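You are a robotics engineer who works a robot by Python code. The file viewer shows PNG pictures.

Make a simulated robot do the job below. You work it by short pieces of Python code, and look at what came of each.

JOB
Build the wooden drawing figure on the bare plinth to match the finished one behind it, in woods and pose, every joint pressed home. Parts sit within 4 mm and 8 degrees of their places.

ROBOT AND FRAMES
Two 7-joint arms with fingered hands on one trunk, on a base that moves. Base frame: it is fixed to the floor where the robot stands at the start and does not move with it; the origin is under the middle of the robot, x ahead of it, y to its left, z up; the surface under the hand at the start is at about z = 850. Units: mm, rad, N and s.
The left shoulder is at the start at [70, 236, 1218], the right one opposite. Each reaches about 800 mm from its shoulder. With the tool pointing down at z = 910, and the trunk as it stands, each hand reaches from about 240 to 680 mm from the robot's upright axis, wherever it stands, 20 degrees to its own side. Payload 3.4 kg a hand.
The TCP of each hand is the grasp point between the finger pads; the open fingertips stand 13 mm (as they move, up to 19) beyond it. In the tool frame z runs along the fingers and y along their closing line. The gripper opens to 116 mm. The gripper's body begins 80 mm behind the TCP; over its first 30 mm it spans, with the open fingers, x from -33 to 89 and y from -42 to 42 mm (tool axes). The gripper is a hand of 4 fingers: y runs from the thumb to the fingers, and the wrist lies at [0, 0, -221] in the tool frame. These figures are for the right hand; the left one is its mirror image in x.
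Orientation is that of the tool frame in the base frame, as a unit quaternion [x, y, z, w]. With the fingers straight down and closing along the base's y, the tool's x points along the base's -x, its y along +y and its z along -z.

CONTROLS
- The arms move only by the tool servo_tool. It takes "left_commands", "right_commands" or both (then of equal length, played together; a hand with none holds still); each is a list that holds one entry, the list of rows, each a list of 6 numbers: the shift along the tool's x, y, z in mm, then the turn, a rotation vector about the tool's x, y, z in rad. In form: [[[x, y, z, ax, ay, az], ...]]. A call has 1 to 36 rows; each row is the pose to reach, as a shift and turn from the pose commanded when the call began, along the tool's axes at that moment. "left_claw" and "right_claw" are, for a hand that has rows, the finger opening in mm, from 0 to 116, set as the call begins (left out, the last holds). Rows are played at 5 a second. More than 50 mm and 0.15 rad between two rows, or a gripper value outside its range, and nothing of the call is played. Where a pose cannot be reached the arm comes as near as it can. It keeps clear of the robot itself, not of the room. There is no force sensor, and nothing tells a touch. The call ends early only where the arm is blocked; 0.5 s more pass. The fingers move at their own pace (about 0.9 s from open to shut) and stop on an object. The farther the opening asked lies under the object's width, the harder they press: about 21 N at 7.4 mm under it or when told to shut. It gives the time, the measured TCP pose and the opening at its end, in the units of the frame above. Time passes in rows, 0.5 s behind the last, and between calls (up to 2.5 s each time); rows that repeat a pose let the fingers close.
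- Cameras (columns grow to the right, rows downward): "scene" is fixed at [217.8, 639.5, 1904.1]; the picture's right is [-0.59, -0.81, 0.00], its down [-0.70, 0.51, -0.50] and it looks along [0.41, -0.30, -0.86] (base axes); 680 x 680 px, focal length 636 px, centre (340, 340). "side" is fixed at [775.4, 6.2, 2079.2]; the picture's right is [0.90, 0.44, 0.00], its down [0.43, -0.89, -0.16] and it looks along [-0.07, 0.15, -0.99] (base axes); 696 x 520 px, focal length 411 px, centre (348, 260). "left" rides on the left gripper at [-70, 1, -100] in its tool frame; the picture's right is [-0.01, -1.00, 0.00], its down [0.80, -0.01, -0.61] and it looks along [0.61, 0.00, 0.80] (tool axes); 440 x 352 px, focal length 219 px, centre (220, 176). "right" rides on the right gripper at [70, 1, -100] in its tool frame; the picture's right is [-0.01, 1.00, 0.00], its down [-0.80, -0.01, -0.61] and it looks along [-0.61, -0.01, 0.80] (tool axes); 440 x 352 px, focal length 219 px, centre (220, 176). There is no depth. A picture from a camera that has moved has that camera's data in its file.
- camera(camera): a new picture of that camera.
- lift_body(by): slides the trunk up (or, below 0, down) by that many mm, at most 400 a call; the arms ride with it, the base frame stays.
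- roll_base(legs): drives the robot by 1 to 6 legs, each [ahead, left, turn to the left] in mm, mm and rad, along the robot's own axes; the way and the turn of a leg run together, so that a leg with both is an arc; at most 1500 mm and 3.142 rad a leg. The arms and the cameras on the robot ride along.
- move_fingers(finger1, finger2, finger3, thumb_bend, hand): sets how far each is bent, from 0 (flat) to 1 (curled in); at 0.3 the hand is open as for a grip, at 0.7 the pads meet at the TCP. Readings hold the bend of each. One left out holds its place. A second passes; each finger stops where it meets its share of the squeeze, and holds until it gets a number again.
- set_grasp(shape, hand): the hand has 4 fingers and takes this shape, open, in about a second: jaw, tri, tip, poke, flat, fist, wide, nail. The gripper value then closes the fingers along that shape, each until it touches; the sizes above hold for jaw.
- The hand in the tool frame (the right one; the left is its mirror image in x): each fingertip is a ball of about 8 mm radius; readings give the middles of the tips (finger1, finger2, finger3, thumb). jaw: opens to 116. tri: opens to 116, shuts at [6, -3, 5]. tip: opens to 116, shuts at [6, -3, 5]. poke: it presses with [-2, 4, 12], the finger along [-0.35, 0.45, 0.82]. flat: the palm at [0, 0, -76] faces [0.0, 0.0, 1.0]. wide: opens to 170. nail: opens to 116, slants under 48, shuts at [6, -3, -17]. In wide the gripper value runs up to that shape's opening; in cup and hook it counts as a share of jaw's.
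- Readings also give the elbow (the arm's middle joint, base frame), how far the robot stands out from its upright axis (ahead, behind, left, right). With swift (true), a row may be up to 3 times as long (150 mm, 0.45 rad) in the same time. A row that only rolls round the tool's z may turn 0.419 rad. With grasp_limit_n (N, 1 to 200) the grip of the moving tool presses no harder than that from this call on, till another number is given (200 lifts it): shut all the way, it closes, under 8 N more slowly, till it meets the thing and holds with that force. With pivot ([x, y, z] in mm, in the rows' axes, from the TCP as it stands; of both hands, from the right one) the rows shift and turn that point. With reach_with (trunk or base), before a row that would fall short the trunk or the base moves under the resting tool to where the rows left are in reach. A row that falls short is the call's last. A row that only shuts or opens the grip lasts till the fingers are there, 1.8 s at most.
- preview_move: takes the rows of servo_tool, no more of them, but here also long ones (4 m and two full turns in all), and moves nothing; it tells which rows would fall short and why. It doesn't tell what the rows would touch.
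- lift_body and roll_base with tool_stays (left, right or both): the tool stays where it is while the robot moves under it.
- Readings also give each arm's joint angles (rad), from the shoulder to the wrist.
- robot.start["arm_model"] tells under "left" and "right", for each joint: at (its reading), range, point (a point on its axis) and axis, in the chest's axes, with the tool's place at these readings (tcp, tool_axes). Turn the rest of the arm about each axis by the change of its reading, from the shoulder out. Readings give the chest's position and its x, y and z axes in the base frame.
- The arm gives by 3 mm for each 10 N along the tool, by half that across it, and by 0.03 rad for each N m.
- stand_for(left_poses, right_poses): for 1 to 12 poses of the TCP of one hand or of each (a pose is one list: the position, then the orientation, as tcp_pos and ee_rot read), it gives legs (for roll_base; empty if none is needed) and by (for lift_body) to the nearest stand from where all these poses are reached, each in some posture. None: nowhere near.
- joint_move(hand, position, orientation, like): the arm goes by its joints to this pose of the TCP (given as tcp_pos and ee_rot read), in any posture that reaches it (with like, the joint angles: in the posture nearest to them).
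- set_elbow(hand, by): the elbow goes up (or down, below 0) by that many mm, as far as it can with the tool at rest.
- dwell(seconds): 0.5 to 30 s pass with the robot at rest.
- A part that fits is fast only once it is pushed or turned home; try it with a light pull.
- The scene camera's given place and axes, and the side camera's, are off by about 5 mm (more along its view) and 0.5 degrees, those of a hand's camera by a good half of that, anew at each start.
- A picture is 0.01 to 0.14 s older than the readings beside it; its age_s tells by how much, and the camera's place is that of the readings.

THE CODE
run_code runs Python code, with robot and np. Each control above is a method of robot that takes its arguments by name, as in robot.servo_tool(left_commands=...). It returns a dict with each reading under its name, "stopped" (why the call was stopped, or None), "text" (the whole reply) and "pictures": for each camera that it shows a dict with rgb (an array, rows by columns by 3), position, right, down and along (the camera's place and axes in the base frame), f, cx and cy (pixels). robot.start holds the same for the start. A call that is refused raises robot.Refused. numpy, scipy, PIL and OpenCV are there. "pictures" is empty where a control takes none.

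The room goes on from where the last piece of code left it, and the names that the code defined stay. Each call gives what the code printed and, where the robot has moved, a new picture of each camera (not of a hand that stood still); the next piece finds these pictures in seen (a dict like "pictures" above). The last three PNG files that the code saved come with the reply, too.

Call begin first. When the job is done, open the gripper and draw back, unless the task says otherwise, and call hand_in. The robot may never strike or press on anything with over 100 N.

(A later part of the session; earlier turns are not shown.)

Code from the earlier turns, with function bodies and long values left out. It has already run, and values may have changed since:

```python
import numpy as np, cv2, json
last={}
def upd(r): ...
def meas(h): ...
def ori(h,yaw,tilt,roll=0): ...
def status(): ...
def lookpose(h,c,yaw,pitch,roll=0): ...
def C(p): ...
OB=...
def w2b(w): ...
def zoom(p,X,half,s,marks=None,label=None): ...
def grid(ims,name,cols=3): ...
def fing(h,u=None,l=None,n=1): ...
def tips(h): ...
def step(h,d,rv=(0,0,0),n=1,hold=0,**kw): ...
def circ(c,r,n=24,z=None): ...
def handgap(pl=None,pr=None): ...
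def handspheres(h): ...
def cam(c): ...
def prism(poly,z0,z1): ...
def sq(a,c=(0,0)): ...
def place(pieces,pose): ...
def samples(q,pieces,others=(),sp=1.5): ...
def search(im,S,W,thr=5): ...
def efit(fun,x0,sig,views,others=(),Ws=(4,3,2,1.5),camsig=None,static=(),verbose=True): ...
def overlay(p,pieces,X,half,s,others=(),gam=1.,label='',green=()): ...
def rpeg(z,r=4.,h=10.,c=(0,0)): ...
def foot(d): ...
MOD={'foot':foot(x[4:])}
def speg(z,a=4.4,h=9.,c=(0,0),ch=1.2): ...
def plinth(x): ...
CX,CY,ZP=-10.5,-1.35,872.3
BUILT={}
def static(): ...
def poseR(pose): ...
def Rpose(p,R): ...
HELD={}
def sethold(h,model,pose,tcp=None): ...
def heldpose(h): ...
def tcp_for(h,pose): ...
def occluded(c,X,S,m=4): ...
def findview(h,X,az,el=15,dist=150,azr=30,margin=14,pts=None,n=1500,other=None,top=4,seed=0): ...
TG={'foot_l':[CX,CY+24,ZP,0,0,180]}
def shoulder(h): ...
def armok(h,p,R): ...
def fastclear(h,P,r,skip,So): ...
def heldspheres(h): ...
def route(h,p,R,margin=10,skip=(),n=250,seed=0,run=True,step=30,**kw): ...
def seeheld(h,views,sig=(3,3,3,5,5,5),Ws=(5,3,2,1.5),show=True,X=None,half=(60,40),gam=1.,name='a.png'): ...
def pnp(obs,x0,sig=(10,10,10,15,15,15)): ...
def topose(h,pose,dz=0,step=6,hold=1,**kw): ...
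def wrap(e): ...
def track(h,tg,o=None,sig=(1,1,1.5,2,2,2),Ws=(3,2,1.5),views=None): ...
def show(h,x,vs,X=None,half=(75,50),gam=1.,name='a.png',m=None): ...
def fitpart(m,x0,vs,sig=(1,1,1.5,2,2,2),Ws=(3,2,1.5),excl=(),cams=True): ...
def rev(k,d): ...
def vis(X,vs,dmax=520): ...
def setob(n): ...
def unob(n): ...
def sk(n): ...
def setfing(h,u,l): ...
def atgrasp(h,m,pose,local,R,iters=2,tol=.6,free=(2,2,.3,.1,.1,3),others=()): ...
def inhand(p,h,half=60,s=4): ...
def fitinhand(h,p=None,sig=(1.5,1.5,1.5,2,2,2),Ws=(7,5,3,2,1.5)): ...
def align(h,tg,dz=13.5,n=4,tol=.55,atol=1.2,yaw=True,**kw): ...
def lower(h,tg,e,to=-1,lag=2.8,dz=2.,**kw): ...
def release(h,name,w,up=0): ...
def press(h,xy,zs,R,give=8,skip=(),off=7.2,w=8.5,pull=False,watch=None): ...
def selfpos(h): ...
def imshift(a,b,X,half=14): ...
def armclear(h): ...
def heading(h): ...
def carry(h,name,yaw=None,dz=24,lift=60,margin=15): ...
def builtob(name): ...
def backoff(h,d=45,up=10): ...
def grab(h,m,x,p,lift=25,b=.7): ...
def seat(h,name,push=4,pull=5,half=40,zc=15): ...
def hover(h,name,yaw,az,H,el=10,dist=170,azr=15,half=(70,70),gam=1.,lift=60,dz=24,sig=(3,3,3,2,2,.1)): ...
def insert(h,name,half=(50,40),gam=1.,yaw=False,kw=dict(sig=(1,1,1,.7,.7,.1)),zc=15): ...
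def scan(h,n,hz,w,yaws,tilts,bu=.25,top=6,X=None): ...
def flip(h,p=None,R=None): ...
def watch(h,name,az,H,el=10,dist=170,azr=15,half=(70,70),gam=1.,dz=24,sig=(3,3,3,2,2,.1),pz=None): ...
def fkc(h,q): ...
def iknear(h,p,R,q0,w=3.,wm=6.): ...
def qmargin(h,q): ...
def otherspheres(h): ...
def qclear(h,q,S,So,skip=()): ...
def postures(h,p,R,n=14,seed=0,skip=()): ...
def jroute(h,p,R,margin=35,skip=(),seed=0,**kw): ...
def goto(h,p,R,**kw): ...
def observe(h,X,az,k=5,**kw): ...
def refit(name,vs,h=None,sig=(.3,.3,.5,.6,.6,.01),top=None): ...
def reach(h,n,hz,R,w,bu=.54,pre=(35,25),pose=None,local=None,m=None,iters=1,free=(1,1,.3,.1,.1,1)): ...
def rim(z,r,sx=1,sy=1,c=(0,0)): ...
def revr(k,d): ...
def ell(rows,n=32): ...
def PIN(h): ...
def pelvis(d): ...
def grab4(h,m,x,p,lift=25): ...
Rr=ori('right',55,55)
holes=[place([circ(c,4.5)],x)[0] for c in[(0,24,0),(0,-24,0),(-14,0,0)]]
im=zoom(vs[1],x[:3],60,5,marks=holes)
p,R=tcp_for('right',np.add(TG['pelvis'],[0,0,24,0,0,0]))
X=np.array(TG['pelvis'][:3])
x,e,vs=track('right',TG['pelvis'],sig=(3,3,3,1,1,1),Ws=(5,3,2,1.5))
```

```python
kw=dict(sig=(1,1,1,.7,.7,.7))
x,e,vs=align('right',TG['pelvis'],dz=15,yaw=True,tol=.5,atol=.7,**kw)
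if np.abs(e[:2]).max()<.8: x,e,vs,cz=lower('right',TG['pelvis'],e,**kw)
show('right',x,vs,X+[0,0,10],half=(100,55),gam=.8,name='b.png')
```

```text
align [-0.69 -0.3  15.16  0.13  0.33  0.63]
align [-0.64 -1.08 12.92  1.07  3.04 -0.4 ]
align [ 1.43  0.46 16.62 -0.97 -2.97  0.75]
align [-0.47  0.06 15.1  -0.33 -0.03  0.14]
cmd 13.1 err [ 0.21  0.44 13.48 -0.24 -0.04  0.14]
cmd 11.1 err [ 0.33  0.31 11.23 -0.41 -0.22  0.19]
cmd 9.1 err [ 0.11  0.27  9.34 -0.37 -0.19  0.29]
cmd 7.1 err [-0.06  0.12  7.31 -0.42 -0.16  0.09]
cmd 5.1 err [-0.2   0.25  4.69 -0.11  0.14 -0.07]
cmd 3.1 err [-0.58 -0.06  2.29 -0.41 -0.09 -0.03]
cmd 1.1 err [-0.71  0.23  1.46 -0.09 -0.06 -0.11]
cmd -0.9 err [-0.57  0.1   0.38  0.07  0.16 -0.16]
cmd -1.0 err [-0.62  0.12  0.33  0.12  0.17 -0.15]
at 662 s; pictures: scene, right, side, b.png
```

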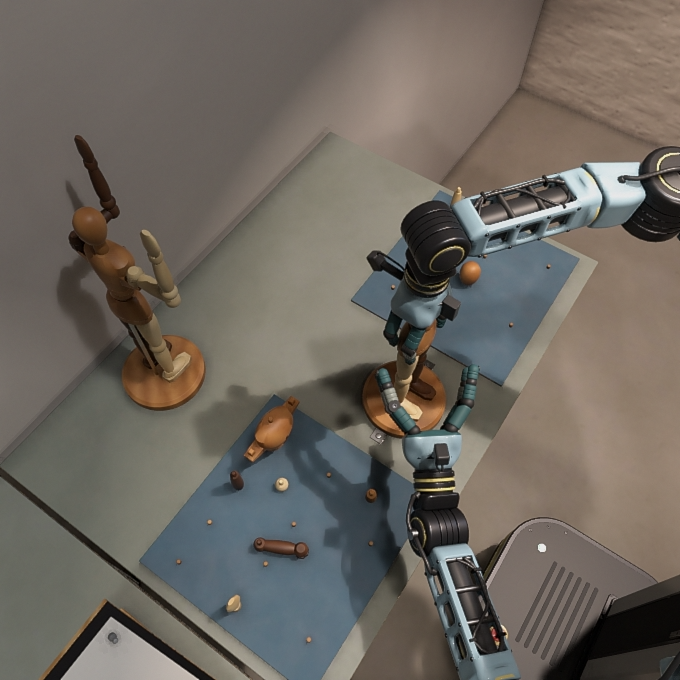

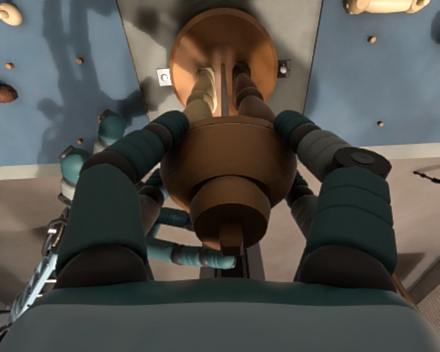

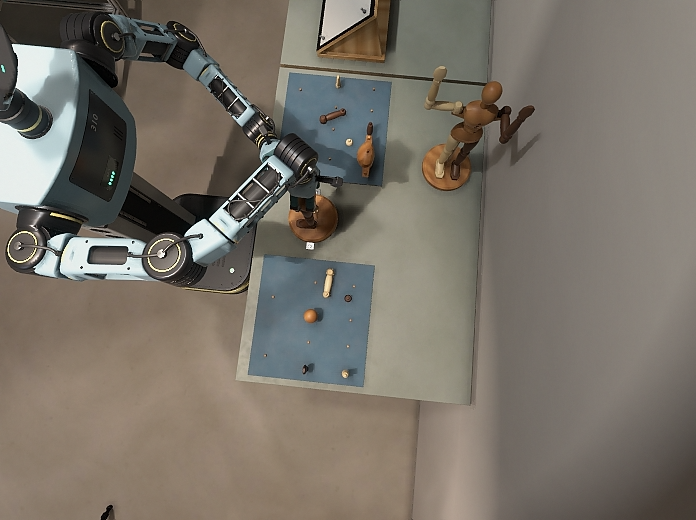

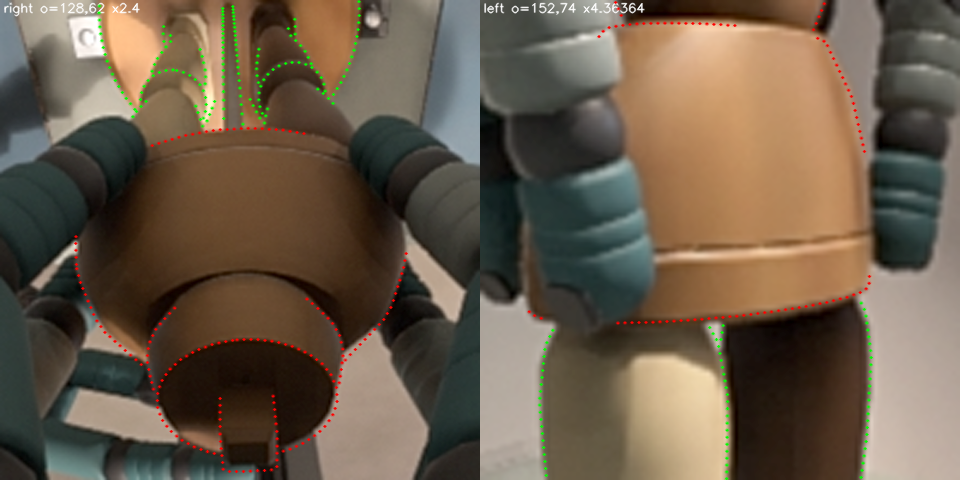

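```python
def pressdown(h,give,maxd,d=2.5):
    "go down until the arm has given that much"
    z0=meas(h)[0][2]; c=0; log=[]
    while c<maxd:
        step(h,(0,0,-d)); c+=d; g=c-(z0-meas(h)[0][2]); log.append((round(c,1),round(float(g),1)))
        if g>=give: break
    upd(robot.dwell(seconds=.5)); print('press (cmd,give)',log); return c
step('right',(0,0,-3),n=2,hold=1); step('right',(0,0,3.5),n=2)
fing('right',w2b(92),w2b(92)); print(tips('right').ravel(),meas('right')[0])
a=cam('left')
c=pressdown('right',10,30); b=cam('left')
step('right',(0,0,c),n=4,hold=1)
fing('right',.7,.7); z0=meas('right')[0][2]
step('right',(0,0,3),hold=1);step('right',(0,0,3),hold=1); d=cam('left'); print('pull',meas('right')[0][2]-z0)
step('right',(0,0,-4),n=2)
for q in(b,d): q.update({k:a[k] for k in('position','right','down','along')})
grid([zoom(q,X+[0,0,28],75,2.6) for q in(a,b,d)],'c.png')
```

```text
[ 18.8  54.    4.7 -19.   55.    5.4 -19.3 -54.    5.3  18.7 -55.1   3.5] [  -4.75    3.32 1091.4 ]
press (cmd,give) [(2.5, -2.5), (5.0, -0.5), (7.5, -1.2), (10.0, -1.0), (12.5, -1.5), (15.0, -0.7), (17.5, -0.6), (20.0, -0.7), (22.5, -0.7), (25.0, -2.3), (27.5, -0.6), (30.0, 1.4)]
pull 4.100000000000136
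at 678 s; pictures: scene, right, side, c.png
```

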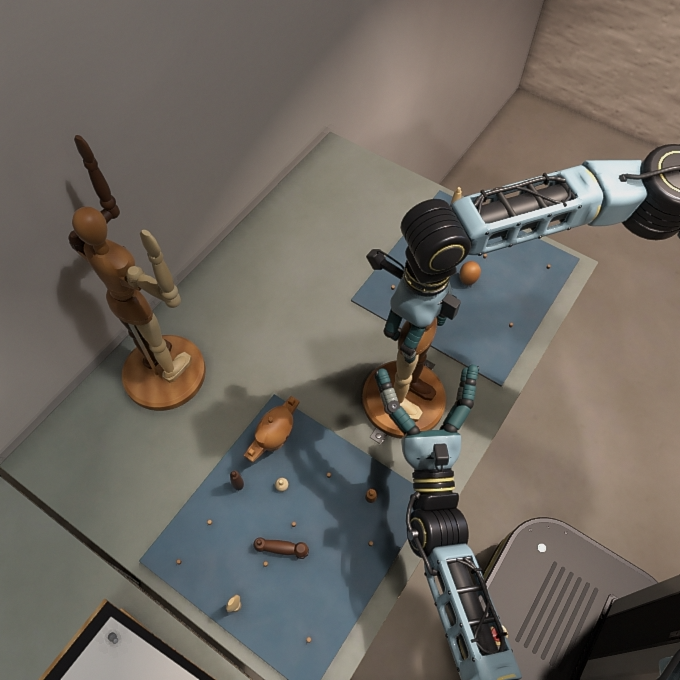

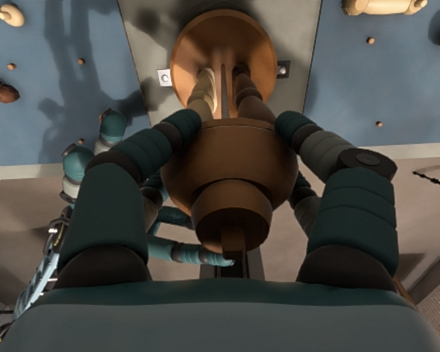

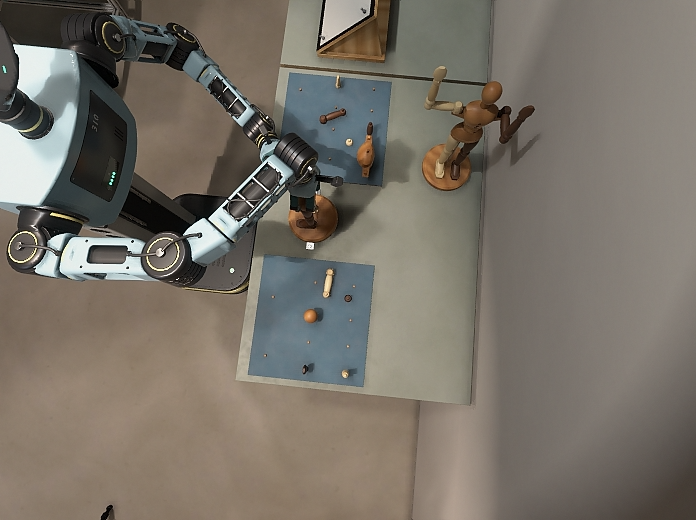

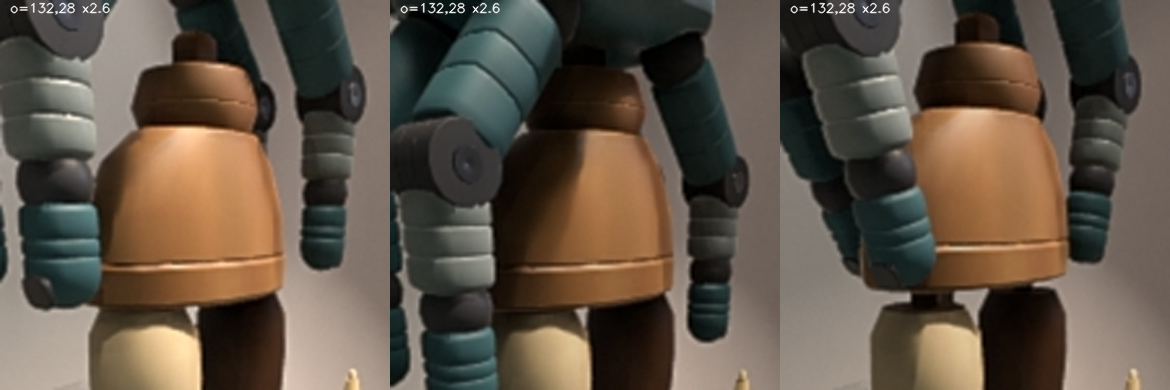

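```python
def palmtest(h,w,free,give,X,half=75,pull=6,zc=28):
    o='left' if h=='right' else 'right'
    fing(h,w2b(w),w2b(w)); a=cam(o)
    step(h,(0,0,-free),n=4,hold=1); c=pressdown(h,give,give+12); b=cam(o)
    step(h,(0,0,c+free),n=5,hold=1)
    fing(h,.7,.7); z0=meas(h)[0][2]
    step(h,(0,0,pull/2),hold=1);step(h,(0,0,pull/2),hold=1); d=cam(o); print('pull',meas(h)[0][2]-z0)
    step(h,(0,0,-pull*.8),n=2)
    for q in(b,d): q.update({k:a[k] for k in('position','right','down','along')})
    grid([zoom(q,X+[0,0,zc],half,195/half) for q in(a,b,d)],'c.png')
step('right',(0,0,-3),n=2,hold=1)
palmtest('right',92,22,11,X)
```

```text
press (cmd,give) [(2.5, 1.2), (5.0, 2.1), (7.5, 4.5), (10.0, 6.6), (12.5, 8.9), (15.0, 11.1)]
pull 5.7999999999999545
at 689 s; pictures: scene, right, side, c.png
```

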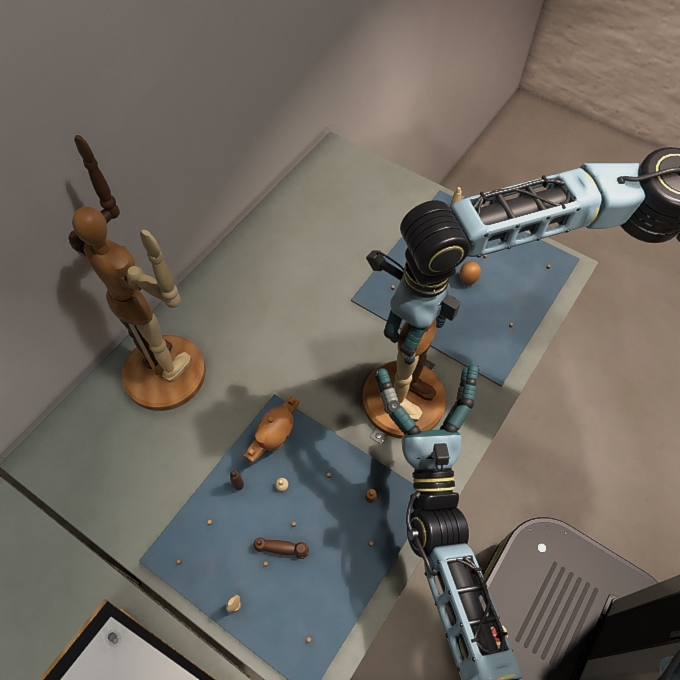

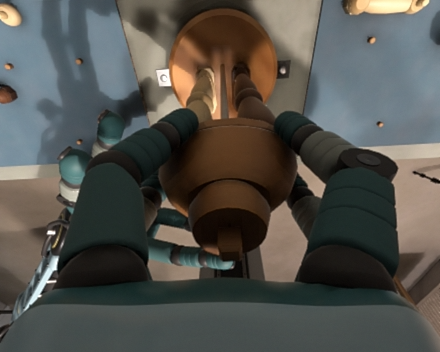

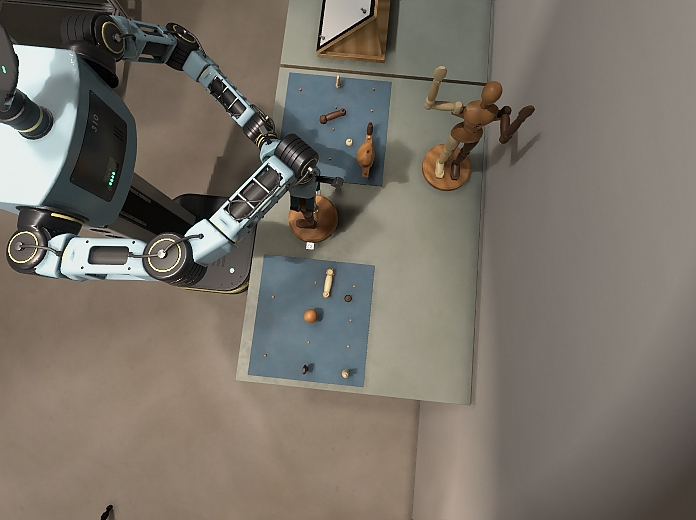

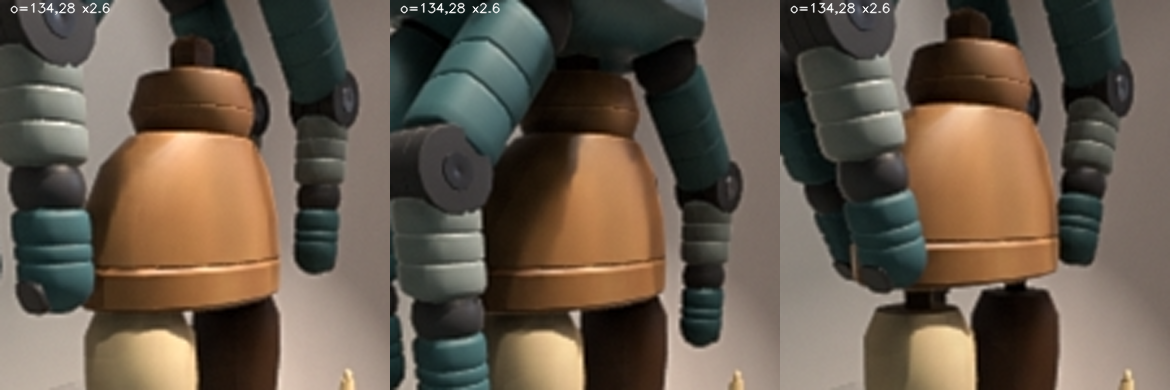

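```python
import inspect
status()
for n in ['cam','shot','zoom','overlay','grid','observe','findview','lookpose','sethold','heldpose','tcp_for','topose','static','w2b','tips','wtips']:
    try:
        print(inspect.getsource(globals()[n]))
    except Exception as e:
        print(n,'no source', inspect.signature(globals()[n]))
X=np.array(TG['pelvis'][:3])
a=cam('left'); b=cam('right')
grid([zoom(a,X+[0,0,28],75,5),zoom(b,X+[0,0,28],75,5)],'a.png')
print(heldpose('right'))
```

```text
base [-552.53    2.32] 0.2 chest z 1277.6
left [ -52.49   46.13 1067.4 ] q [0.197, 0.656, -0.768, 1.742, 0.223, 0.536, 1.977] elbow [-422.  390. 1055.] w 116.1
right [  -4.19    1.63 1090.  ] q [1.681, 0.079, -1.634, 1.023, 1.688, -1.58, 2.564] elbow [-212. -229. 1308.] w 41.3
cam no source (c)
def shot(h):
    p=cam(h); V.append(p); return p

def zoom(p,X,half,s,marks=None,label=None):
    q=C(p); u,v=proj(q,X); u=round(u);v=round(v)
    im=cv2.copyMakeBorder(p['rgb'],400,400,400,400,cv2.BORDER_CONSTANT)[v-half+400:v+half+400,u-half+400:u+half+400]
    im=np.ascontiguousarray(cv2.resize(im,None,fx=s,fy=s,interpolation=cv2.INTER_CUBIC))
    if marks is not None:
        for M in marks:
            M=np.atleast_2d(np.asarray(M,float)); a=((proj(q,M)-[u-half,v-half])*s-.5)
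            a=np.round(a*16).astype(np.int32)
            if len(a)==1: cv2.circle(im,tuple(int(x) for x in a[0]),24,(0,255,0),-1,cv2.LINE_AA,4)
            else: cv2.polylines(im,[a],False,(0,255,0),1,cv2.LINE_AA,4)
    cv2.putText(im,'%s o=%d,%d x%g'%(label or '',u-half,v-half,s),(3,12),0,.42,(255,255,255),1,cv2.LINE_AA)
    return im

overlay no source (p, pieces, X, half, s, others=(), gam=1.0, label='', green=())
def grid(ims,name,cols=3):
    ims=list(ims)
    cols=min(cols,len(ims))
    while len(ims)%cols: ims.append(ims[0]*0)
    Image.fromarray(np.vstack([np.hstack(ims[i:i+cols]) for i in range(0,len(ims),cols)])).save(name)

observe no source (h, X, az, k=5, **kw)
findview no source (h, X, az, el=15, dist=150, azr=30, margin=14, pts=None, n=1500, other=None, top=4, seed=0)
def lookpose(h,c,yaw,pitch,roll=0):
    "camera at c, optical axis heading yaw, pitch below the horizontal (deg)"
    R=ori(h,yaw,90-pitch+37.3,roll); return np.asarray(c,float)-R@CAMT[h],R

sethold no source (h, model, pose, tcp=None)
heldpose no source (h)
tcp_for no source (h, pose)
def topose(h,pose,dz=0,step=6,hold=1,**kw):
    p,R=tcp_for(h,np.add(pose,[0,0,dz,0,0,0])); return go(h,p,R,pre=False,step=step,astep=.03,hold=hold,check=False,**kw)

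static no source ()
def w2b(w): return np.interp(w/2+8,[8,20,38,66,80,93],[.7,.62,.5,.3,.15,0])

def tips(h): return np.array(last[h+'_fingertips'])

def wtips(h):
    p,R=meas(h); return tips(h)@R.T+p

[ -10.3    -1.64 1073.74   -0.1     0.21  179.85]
at 689 s; pictures: a.png
```

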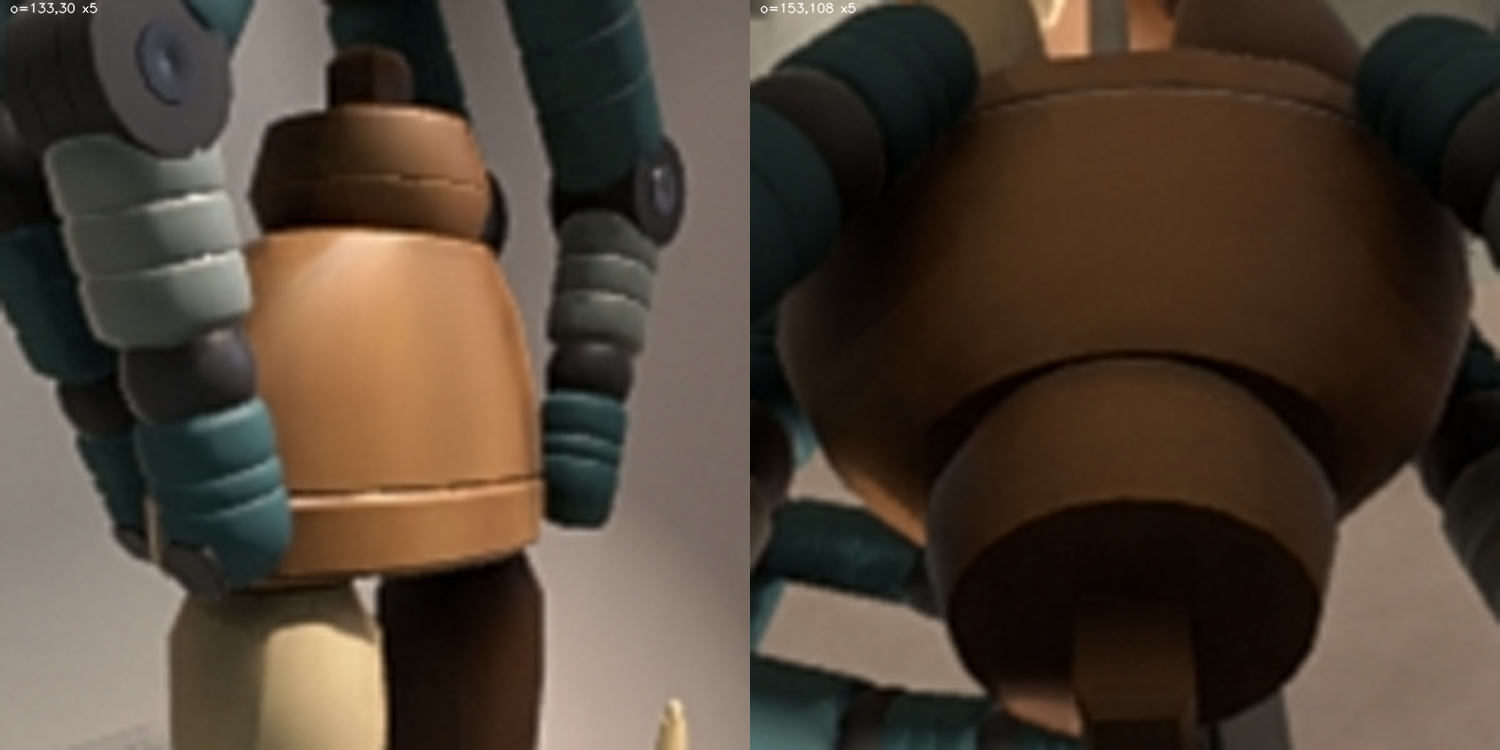

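```python
def gray(p): return cv2.cvtColor(p['rgb'],cv2.COLOR_RGB2GRAY).astype(np.float32)
def shift(a,b,box):
    "subpixel shift of the patch box=(u0,v0,u1,v1) from picture a to b"
    u0,v0,u1,v1=box; A=cv2.GaussianBlur(gray(a),(0,0),.8); B=cv2.GaussianBlur(gray(b),(0,0),.8); m=16
    T=A[v0:v1,u0:u1]; S=B[max(v0-m,0):v1+m,max(u0-4,0):u1+4]
    r=cv2.matchTemplate(S,T,cv2.TM_CCOEFF_NORMED); j,i=np.unravel_index(r.argmax(),r.shape)
    def sub(f,k): return k if k==0 or k==len(f)-1 else k+.5*(f[k-1]-f[k+1])/(f[k-1]-2*f[k]+f[k+1])
    return round(float(sub(r[j],i)-(u0-max(u0-4,0))),2),round(float(sub(r[:,i],j)-(v0-max(v0-m,0))),2),round(float(r.max()),3)
h='right'
fing(h,w2b(94),w2b(94))
p,R=meas(h); step(h,(CX-p[0],CY-p[1],0),n=2,hold=1)
print(meas(h)[0])
a=cam('left'); BP=(200,118,236,136); BT=(170,152,240,176)
step(h,(0,0,-18),n=4,hold=1)
z0=meas(h)[0][2]; c=0; seq=[a]
while c<34:
    step(h,(0,0,-2.5)); c+=2.5; g=c-(z0-meas(h)[0][2]); b=cam('left'); seq.append(b)
    print(c,round(g,1),meas(h)[0],shift(a,b,BP),shift(a,b,BT))
    if g>=16: break
upd(robot.dwell(seconds=1)); b=cam('left'); print(meas(h)[0],shift(a,b,BP),shift(a,b,BT))
step(h,(0,0,c+18),n=6,hold=1); d=cam('left'); print(meas(h)[0],shift(a,d,BP),shift(a,d,BT))
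for q in(b,d): q.update({k:a[k] for k in('position','right','down','along')})
grid([zoom(q,X+[0,0,28],75,3) for q in(a,b,d)],'c.png')
```

```text
[ -13.11   -0.65 1089.4 ]
2.5 -0.3 [ -10.99   -0.36 1069.1 ] (0.25, -0.0, 0.981) (0.28, -0.01, 0.983)
5.0 0.7 [ -11.83   -0.06 1067.6 ] (0.89, -0.04, 0.948) (0.41, 0.29, 0.976)
7.5 1.5 [ -11.86   -1.   1065.9 ] (1.01, -0.02, 0.932) (0.45, 0.04, 0.966)
10.0 0.8 [ -11.55   -1.33 1062.7 ] (0.76, 0.01, 0.87) (0.05, 0.24, 0.968)
12.5 3.3 [ -11.52   -1.24 1062.7 ] (1.04, -0.61, 0.764) (-0.08, 0.21, 0.969)
15.0 5.5 [ -12.39   -0.71 1062.4 ] (-0.85, -0.33, 0.742) (-0.36, 0.49, 0.963)
17.5 7.8 [ -12.23   -0.55 1062.2 ] (-0.77, -0.12, 0.791) (-0.57, 0.52, 0.959)
20.0 10.1 [ -12.29   -0.42 1062.  ] (-1.11, -0.02, 0.812) (-0.88, 0.83, 0.962)
22.5 11.7 [ -12.93   -0.72 1061.1 ] (-1.48, 0.28, 0.743) (-1.49, 1.26, 0.954)
25.0 14.0 [ -12.99   -0.59 1060.9 ] (-1.49, 0.3, 0.739) (-1.51, 1.1, 0.953)
27.5 16.4 [ -13.21   -0.62 1060.8 ] (-3.33, 1.01, 0.768) (-2.18, 1.81, 0.952)
[ -13.21   -0.62 1060.8 ] (-3.02, 1.14, 0.764) (-2.24, 2.04, 0.955)
[ -11.66    0.41 1091.3 ] (1.29, -0.67, 0.872) (0.01, 0.41, 0.998)
at 701 s; pictures: scene, right, side, c.png
```

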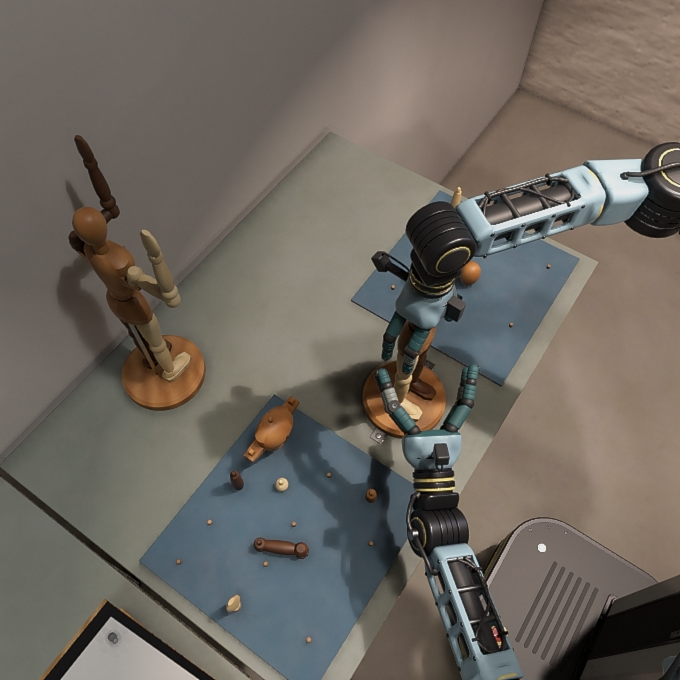

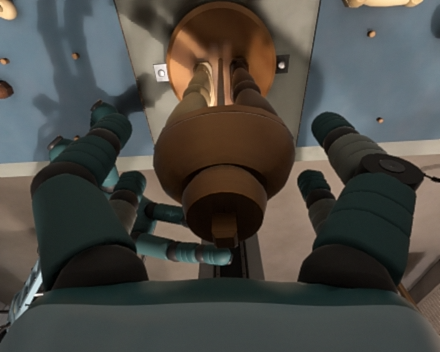

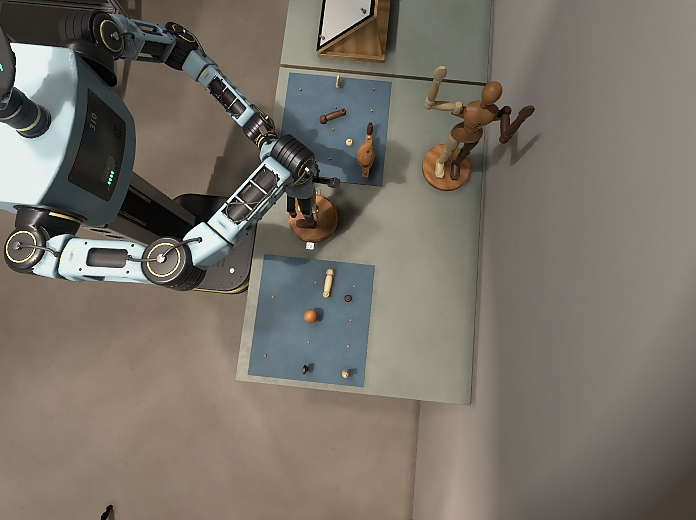

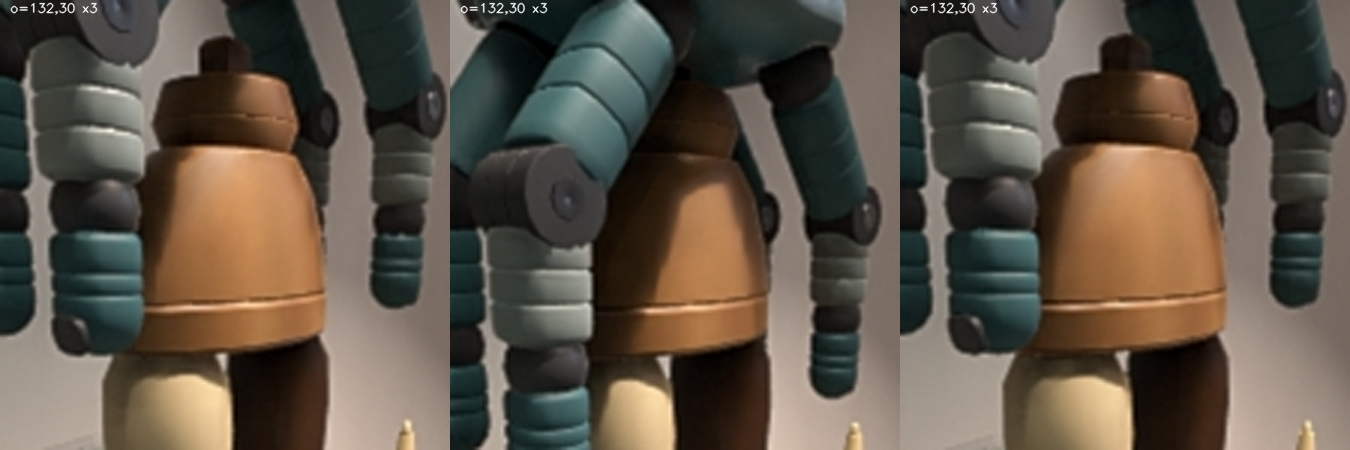

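```python
a=cam('left'); BW=(186,40,234,82); BT=(170,152,240,176)
fing(h,.7,.7); b=cam('left'); print('grip',meas(h)[0],last['right_width'],shift(a,b,BW),shift(a,b,BT))
a=b; z0=meas(h)[0][2]
for i in range(3):
    step(h,(0,0,1),hold=1); b=cam('left'); s=shift(a,b,BW); print(i+1,round(meas(h)[0][2]-z0,1),s,shift(a,b,BT))
    if s[1]<-2: break
npull=i+1
grid([zoom(q,X+[0,0,28],75,3) for q in(a,b)],'c.png')
```

```text
grip [ -10.06    2.49 1090.8 ] 57.2 (2.29, -1.17, 0.849) (2.04, -1.23, 0.973)
1 0.2 (0.17, -0.11, 0.998) (0.05, -0.08, 1.0)
2 0.4 (0.28, -0.23, 0.993) (0.05, -0.16, 0.999)
3 0.5 (0.37, -0.3, 0.989) (0.08, -0.16, 0.999)
at 704 s; pictures: scene, right, side, c.png
```

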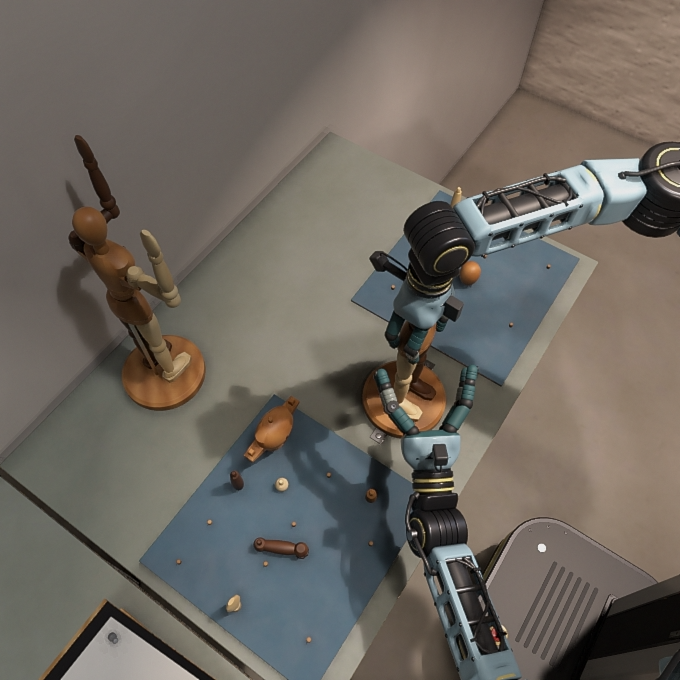

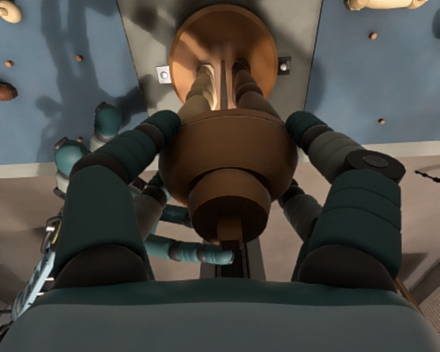

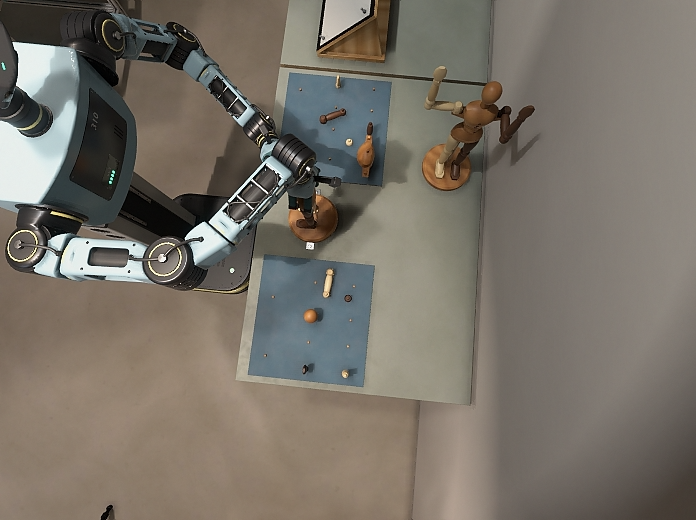

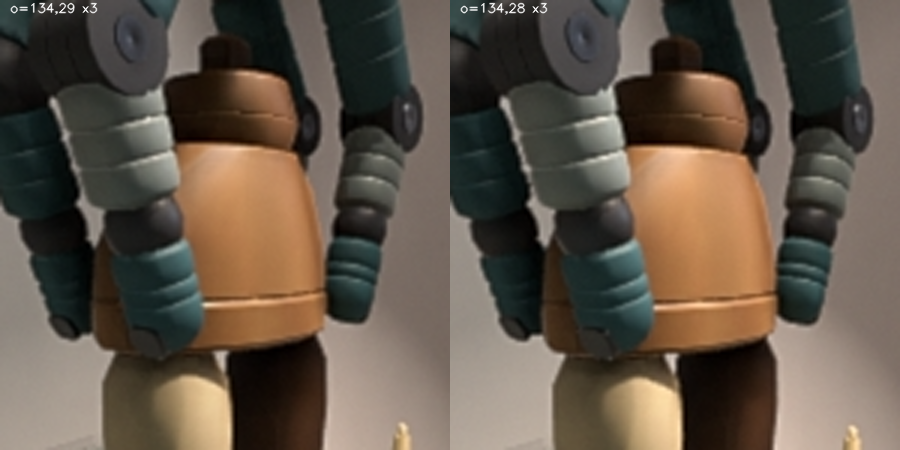

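```python
step(h,(0,0,-3),hold=1)
fing(h,w2b(100),w2b(100))
p,R=meas(h); step(h,(CX-p[0],CY-p[1],0),n=2,hold=1)
step(h,(0,0,-24),n=4,hold=1); c=pressdown(h,14,24)
step(h,(0,0,c+24),n=6,hold=1)
step(h,(0,0,95),n=5,hold=1)
print(meas(h)[0], HELD.keys(), BUILT)
print({k:v for k,v in OB.items()})
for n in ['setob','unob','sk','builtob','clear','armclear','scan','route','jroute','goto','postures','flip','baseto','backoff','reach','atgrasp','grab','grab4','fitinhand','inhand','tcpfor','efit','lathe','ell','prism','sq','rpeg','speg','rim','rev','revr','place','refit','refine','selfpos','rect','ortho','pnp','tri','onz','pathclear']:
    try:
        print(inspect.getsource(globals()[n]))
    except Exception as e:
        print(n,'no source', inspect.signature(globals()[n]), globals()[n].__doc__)
```

```text
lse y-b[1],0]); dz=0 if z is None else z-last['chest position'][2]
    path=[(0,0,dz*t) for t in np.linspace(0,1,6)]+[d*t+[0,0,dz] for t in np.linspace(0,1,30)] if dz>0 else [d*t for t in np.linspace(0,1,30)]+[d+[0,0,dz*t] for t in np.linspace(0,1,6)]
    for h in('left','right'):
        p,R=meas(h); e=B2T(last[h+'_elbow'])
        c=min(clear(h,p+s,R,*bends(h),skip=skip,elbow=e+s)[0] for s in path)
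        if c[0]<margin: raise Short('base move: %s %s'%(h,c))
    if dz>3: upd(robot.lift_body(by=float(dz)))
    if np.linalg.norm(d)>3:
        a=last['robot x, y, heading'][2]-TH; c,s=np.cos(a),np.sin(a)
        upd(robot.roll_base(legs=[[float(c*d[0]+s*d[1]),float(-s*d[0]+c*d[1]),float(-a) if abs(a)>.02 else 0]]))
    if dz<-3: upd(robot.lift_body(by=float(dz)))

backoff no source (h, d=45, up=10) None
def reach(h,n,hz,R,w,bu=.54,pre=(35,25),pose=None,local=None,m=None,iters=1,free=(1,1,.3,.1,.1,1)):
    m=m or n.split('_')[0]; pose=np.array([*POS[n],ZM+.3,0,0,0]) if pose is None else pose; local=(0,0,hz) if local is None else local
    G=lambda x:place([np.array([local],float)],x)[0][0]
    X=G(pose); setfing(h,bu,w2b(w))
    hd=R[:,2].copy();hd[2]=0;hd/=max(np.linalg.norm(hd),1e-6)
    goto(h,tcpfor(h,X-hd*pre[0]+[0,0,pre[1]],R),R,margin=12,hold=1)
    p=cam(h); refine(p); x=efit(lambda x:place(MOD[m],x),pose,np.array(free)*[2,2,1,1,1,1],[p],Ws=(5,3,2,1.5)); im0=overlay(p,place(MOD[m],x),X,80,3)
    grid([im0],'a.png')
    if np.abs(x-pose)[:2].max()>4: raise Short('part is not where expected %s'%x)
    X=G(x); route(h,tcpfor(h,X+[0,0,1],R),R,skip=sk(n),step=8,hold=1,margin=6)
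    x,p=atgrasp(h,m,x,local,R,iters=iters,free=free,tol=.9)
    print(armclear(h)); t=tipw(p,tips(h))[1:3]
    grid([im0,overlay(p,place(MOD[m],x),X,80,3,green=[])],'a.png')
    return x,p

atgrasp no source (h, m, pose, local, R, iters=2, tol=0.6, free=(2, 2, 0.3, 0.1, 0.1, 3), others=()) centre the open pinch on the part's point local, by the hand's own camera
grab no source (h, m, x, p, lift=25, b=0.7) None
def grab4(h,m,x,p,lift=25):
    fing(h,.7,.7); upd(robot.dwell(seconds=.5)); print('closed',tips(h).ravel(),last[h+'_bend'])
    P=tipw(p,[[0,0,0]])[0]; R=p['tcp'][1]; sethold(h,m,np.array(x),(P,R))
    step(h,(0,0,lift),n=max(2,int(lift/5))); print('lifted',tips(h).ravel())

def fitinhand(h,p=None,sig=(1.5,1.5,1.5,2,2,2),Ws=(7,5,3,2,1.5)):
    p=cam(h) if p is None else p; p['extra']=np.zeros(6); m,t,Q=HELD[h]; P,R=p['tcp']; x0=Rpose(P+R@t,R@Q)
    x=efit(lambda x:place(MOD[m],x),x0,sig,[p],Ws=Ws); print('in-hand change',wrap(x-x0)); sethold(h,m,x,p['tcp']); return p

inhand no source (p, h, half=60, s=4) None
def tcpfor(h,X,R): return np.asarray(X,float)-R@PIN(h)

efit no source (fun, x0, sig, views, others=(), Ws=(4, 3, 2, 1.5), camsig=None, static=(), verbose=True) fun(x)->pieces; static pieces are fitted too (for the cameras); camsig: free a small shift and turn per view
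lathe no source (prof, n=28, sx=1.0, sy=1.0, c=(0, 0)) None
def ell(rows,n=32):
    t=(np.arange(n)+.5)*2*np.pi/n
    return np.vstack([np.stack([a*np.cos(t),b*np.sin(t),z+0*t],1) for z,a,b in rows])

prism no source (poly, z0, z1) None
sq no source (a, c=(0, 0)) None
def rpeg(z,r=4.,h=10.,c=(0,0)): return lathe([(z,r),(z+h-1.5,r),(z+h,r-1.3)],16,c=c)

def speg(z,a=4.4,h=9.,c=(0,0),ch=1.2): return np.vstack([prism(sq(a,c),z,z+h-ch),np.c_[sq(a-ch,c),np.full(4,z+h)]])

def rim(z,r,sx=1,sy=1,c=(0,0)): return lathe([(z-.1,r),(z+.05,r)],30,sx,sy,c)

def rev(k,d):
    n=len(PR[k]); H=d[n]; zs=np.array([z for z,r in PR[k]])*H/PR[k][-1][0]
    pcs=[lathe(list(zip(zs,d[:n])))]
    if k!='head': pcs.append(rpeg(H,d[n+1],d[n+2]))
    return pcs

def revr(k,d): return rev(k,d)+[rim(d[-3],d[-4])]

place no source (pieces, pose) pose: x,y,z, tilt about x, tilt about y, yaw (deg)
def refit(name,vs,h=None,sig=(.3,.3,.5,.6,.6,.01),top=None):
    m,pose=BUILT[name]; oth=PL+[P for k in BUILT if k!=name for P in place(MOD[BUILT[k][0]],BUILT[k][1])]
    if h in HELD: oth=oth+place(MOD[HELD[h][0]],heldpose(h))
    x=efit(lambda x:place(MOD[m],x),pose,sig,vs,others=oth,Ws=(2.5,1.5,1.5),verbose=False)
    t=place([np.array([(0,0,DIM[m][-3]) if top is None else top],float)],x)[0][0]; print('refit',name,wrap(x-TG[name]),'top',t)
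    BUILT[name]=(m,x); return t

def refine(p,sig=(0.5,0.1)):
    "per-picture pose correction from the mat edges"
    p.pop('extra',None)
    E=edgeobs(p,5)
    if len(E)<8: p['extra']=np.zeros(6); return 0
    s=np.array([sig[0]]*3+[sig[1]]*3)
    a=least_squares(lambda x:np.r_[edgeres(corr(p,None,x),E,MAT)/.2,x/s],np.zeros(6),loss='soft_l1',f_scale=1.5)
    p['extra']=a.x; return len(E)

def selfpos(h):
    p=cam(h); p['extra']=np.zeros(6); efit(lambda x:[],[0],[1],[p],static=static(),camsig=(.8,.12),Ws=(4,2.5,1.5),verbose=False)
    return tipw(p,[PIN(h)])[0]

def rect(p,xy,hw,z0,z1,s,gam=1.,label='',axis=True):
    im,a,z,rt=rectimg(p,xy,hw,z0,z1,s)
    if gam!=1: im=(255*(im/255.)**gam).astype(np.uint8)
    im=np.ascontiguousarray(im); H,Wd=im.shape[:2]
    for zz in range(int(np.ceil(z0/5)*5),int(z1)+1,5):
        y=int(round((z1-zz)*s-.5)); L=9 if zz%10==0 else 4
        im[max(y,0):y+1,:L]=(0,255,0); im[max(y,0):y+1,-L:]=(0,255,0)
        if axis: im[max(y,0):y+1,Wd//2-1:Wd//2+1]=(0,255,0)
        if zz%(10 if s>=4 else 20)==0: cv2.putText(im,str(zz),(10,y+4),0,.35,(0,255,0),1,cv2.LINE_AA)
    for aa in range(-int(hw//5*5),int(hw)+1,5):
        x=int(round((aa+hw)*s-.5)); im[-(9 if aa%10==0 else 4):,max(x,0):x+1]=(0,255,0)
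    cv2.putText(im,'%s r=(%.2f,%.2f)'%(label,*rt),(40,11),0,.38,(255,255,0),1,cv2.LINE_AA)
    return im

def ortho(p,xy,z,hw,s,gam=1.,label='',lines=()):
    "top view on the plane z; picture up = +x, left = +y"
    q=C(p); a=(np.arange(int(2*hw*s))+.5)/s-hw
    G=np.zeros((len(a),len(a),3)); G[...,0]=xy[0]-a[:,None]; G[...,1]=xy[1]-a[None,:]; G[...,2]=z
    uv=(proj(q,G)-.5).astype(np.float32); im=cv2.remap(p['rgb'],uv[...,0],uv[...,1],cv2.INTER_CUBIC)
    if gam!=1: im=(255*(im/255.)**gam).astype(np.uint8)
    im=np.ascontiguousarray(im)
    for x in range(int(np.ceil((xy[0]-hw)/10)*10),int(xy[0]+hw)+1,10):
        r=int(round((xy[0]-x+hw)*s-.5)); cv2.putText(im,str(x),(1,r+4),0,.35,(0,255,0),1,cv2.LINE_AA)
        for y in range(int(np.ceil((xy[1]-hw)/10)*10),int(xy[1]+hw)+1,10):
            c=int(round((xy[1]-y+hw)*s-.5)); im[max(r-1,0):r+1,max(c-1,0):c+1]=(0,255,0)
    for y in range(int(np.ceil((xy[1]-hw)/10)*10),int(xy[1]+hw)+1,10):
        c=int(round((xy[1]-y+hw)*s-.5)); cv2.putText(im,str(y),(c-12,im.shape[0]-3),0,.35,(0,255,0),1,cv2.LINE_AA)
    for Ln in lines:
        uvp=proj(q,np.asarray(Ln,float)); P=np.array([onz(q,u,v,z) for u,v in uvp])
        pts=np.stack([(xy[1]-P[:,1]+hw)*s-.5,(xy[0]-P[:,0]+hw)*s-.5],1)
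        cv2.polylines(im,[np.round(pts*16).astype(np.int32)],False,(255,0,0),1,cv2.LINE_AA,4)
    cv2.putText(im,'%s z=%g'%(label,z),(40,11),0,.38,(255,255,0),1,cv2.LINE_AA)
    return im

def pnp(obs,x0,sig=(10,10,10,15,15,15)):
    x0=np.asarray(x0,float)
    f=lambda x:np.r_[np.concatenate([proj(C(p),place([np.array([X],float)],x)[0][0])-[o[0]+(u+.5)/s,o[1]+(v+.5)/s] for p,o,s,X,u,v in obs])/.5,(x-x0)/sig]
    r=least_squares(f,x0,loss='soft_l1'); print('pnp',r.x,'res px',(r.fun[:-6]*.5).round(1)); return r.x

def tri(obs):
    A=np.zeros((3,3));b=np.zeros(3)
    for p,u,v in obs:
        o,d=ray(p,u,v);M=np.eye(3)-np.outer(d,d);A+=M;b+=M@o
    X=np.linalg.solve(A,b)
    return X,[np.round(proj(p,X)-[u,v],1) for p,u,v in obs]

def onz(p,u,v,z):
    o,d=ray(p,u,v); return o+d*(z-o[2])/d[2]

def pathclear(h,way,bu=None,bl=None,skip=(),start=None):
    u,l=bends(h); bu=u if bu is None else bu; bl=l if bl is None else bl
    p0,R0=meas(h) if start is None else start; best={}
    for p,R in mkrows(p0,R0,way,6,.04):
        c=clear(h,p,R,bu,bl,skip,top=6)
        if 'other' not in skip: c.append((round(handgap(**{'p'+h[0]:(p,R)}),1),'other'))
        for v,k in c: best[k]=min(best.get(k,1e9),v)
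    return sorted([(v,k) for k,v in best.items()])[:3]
at 716 s; pictures: scene, right, side
```

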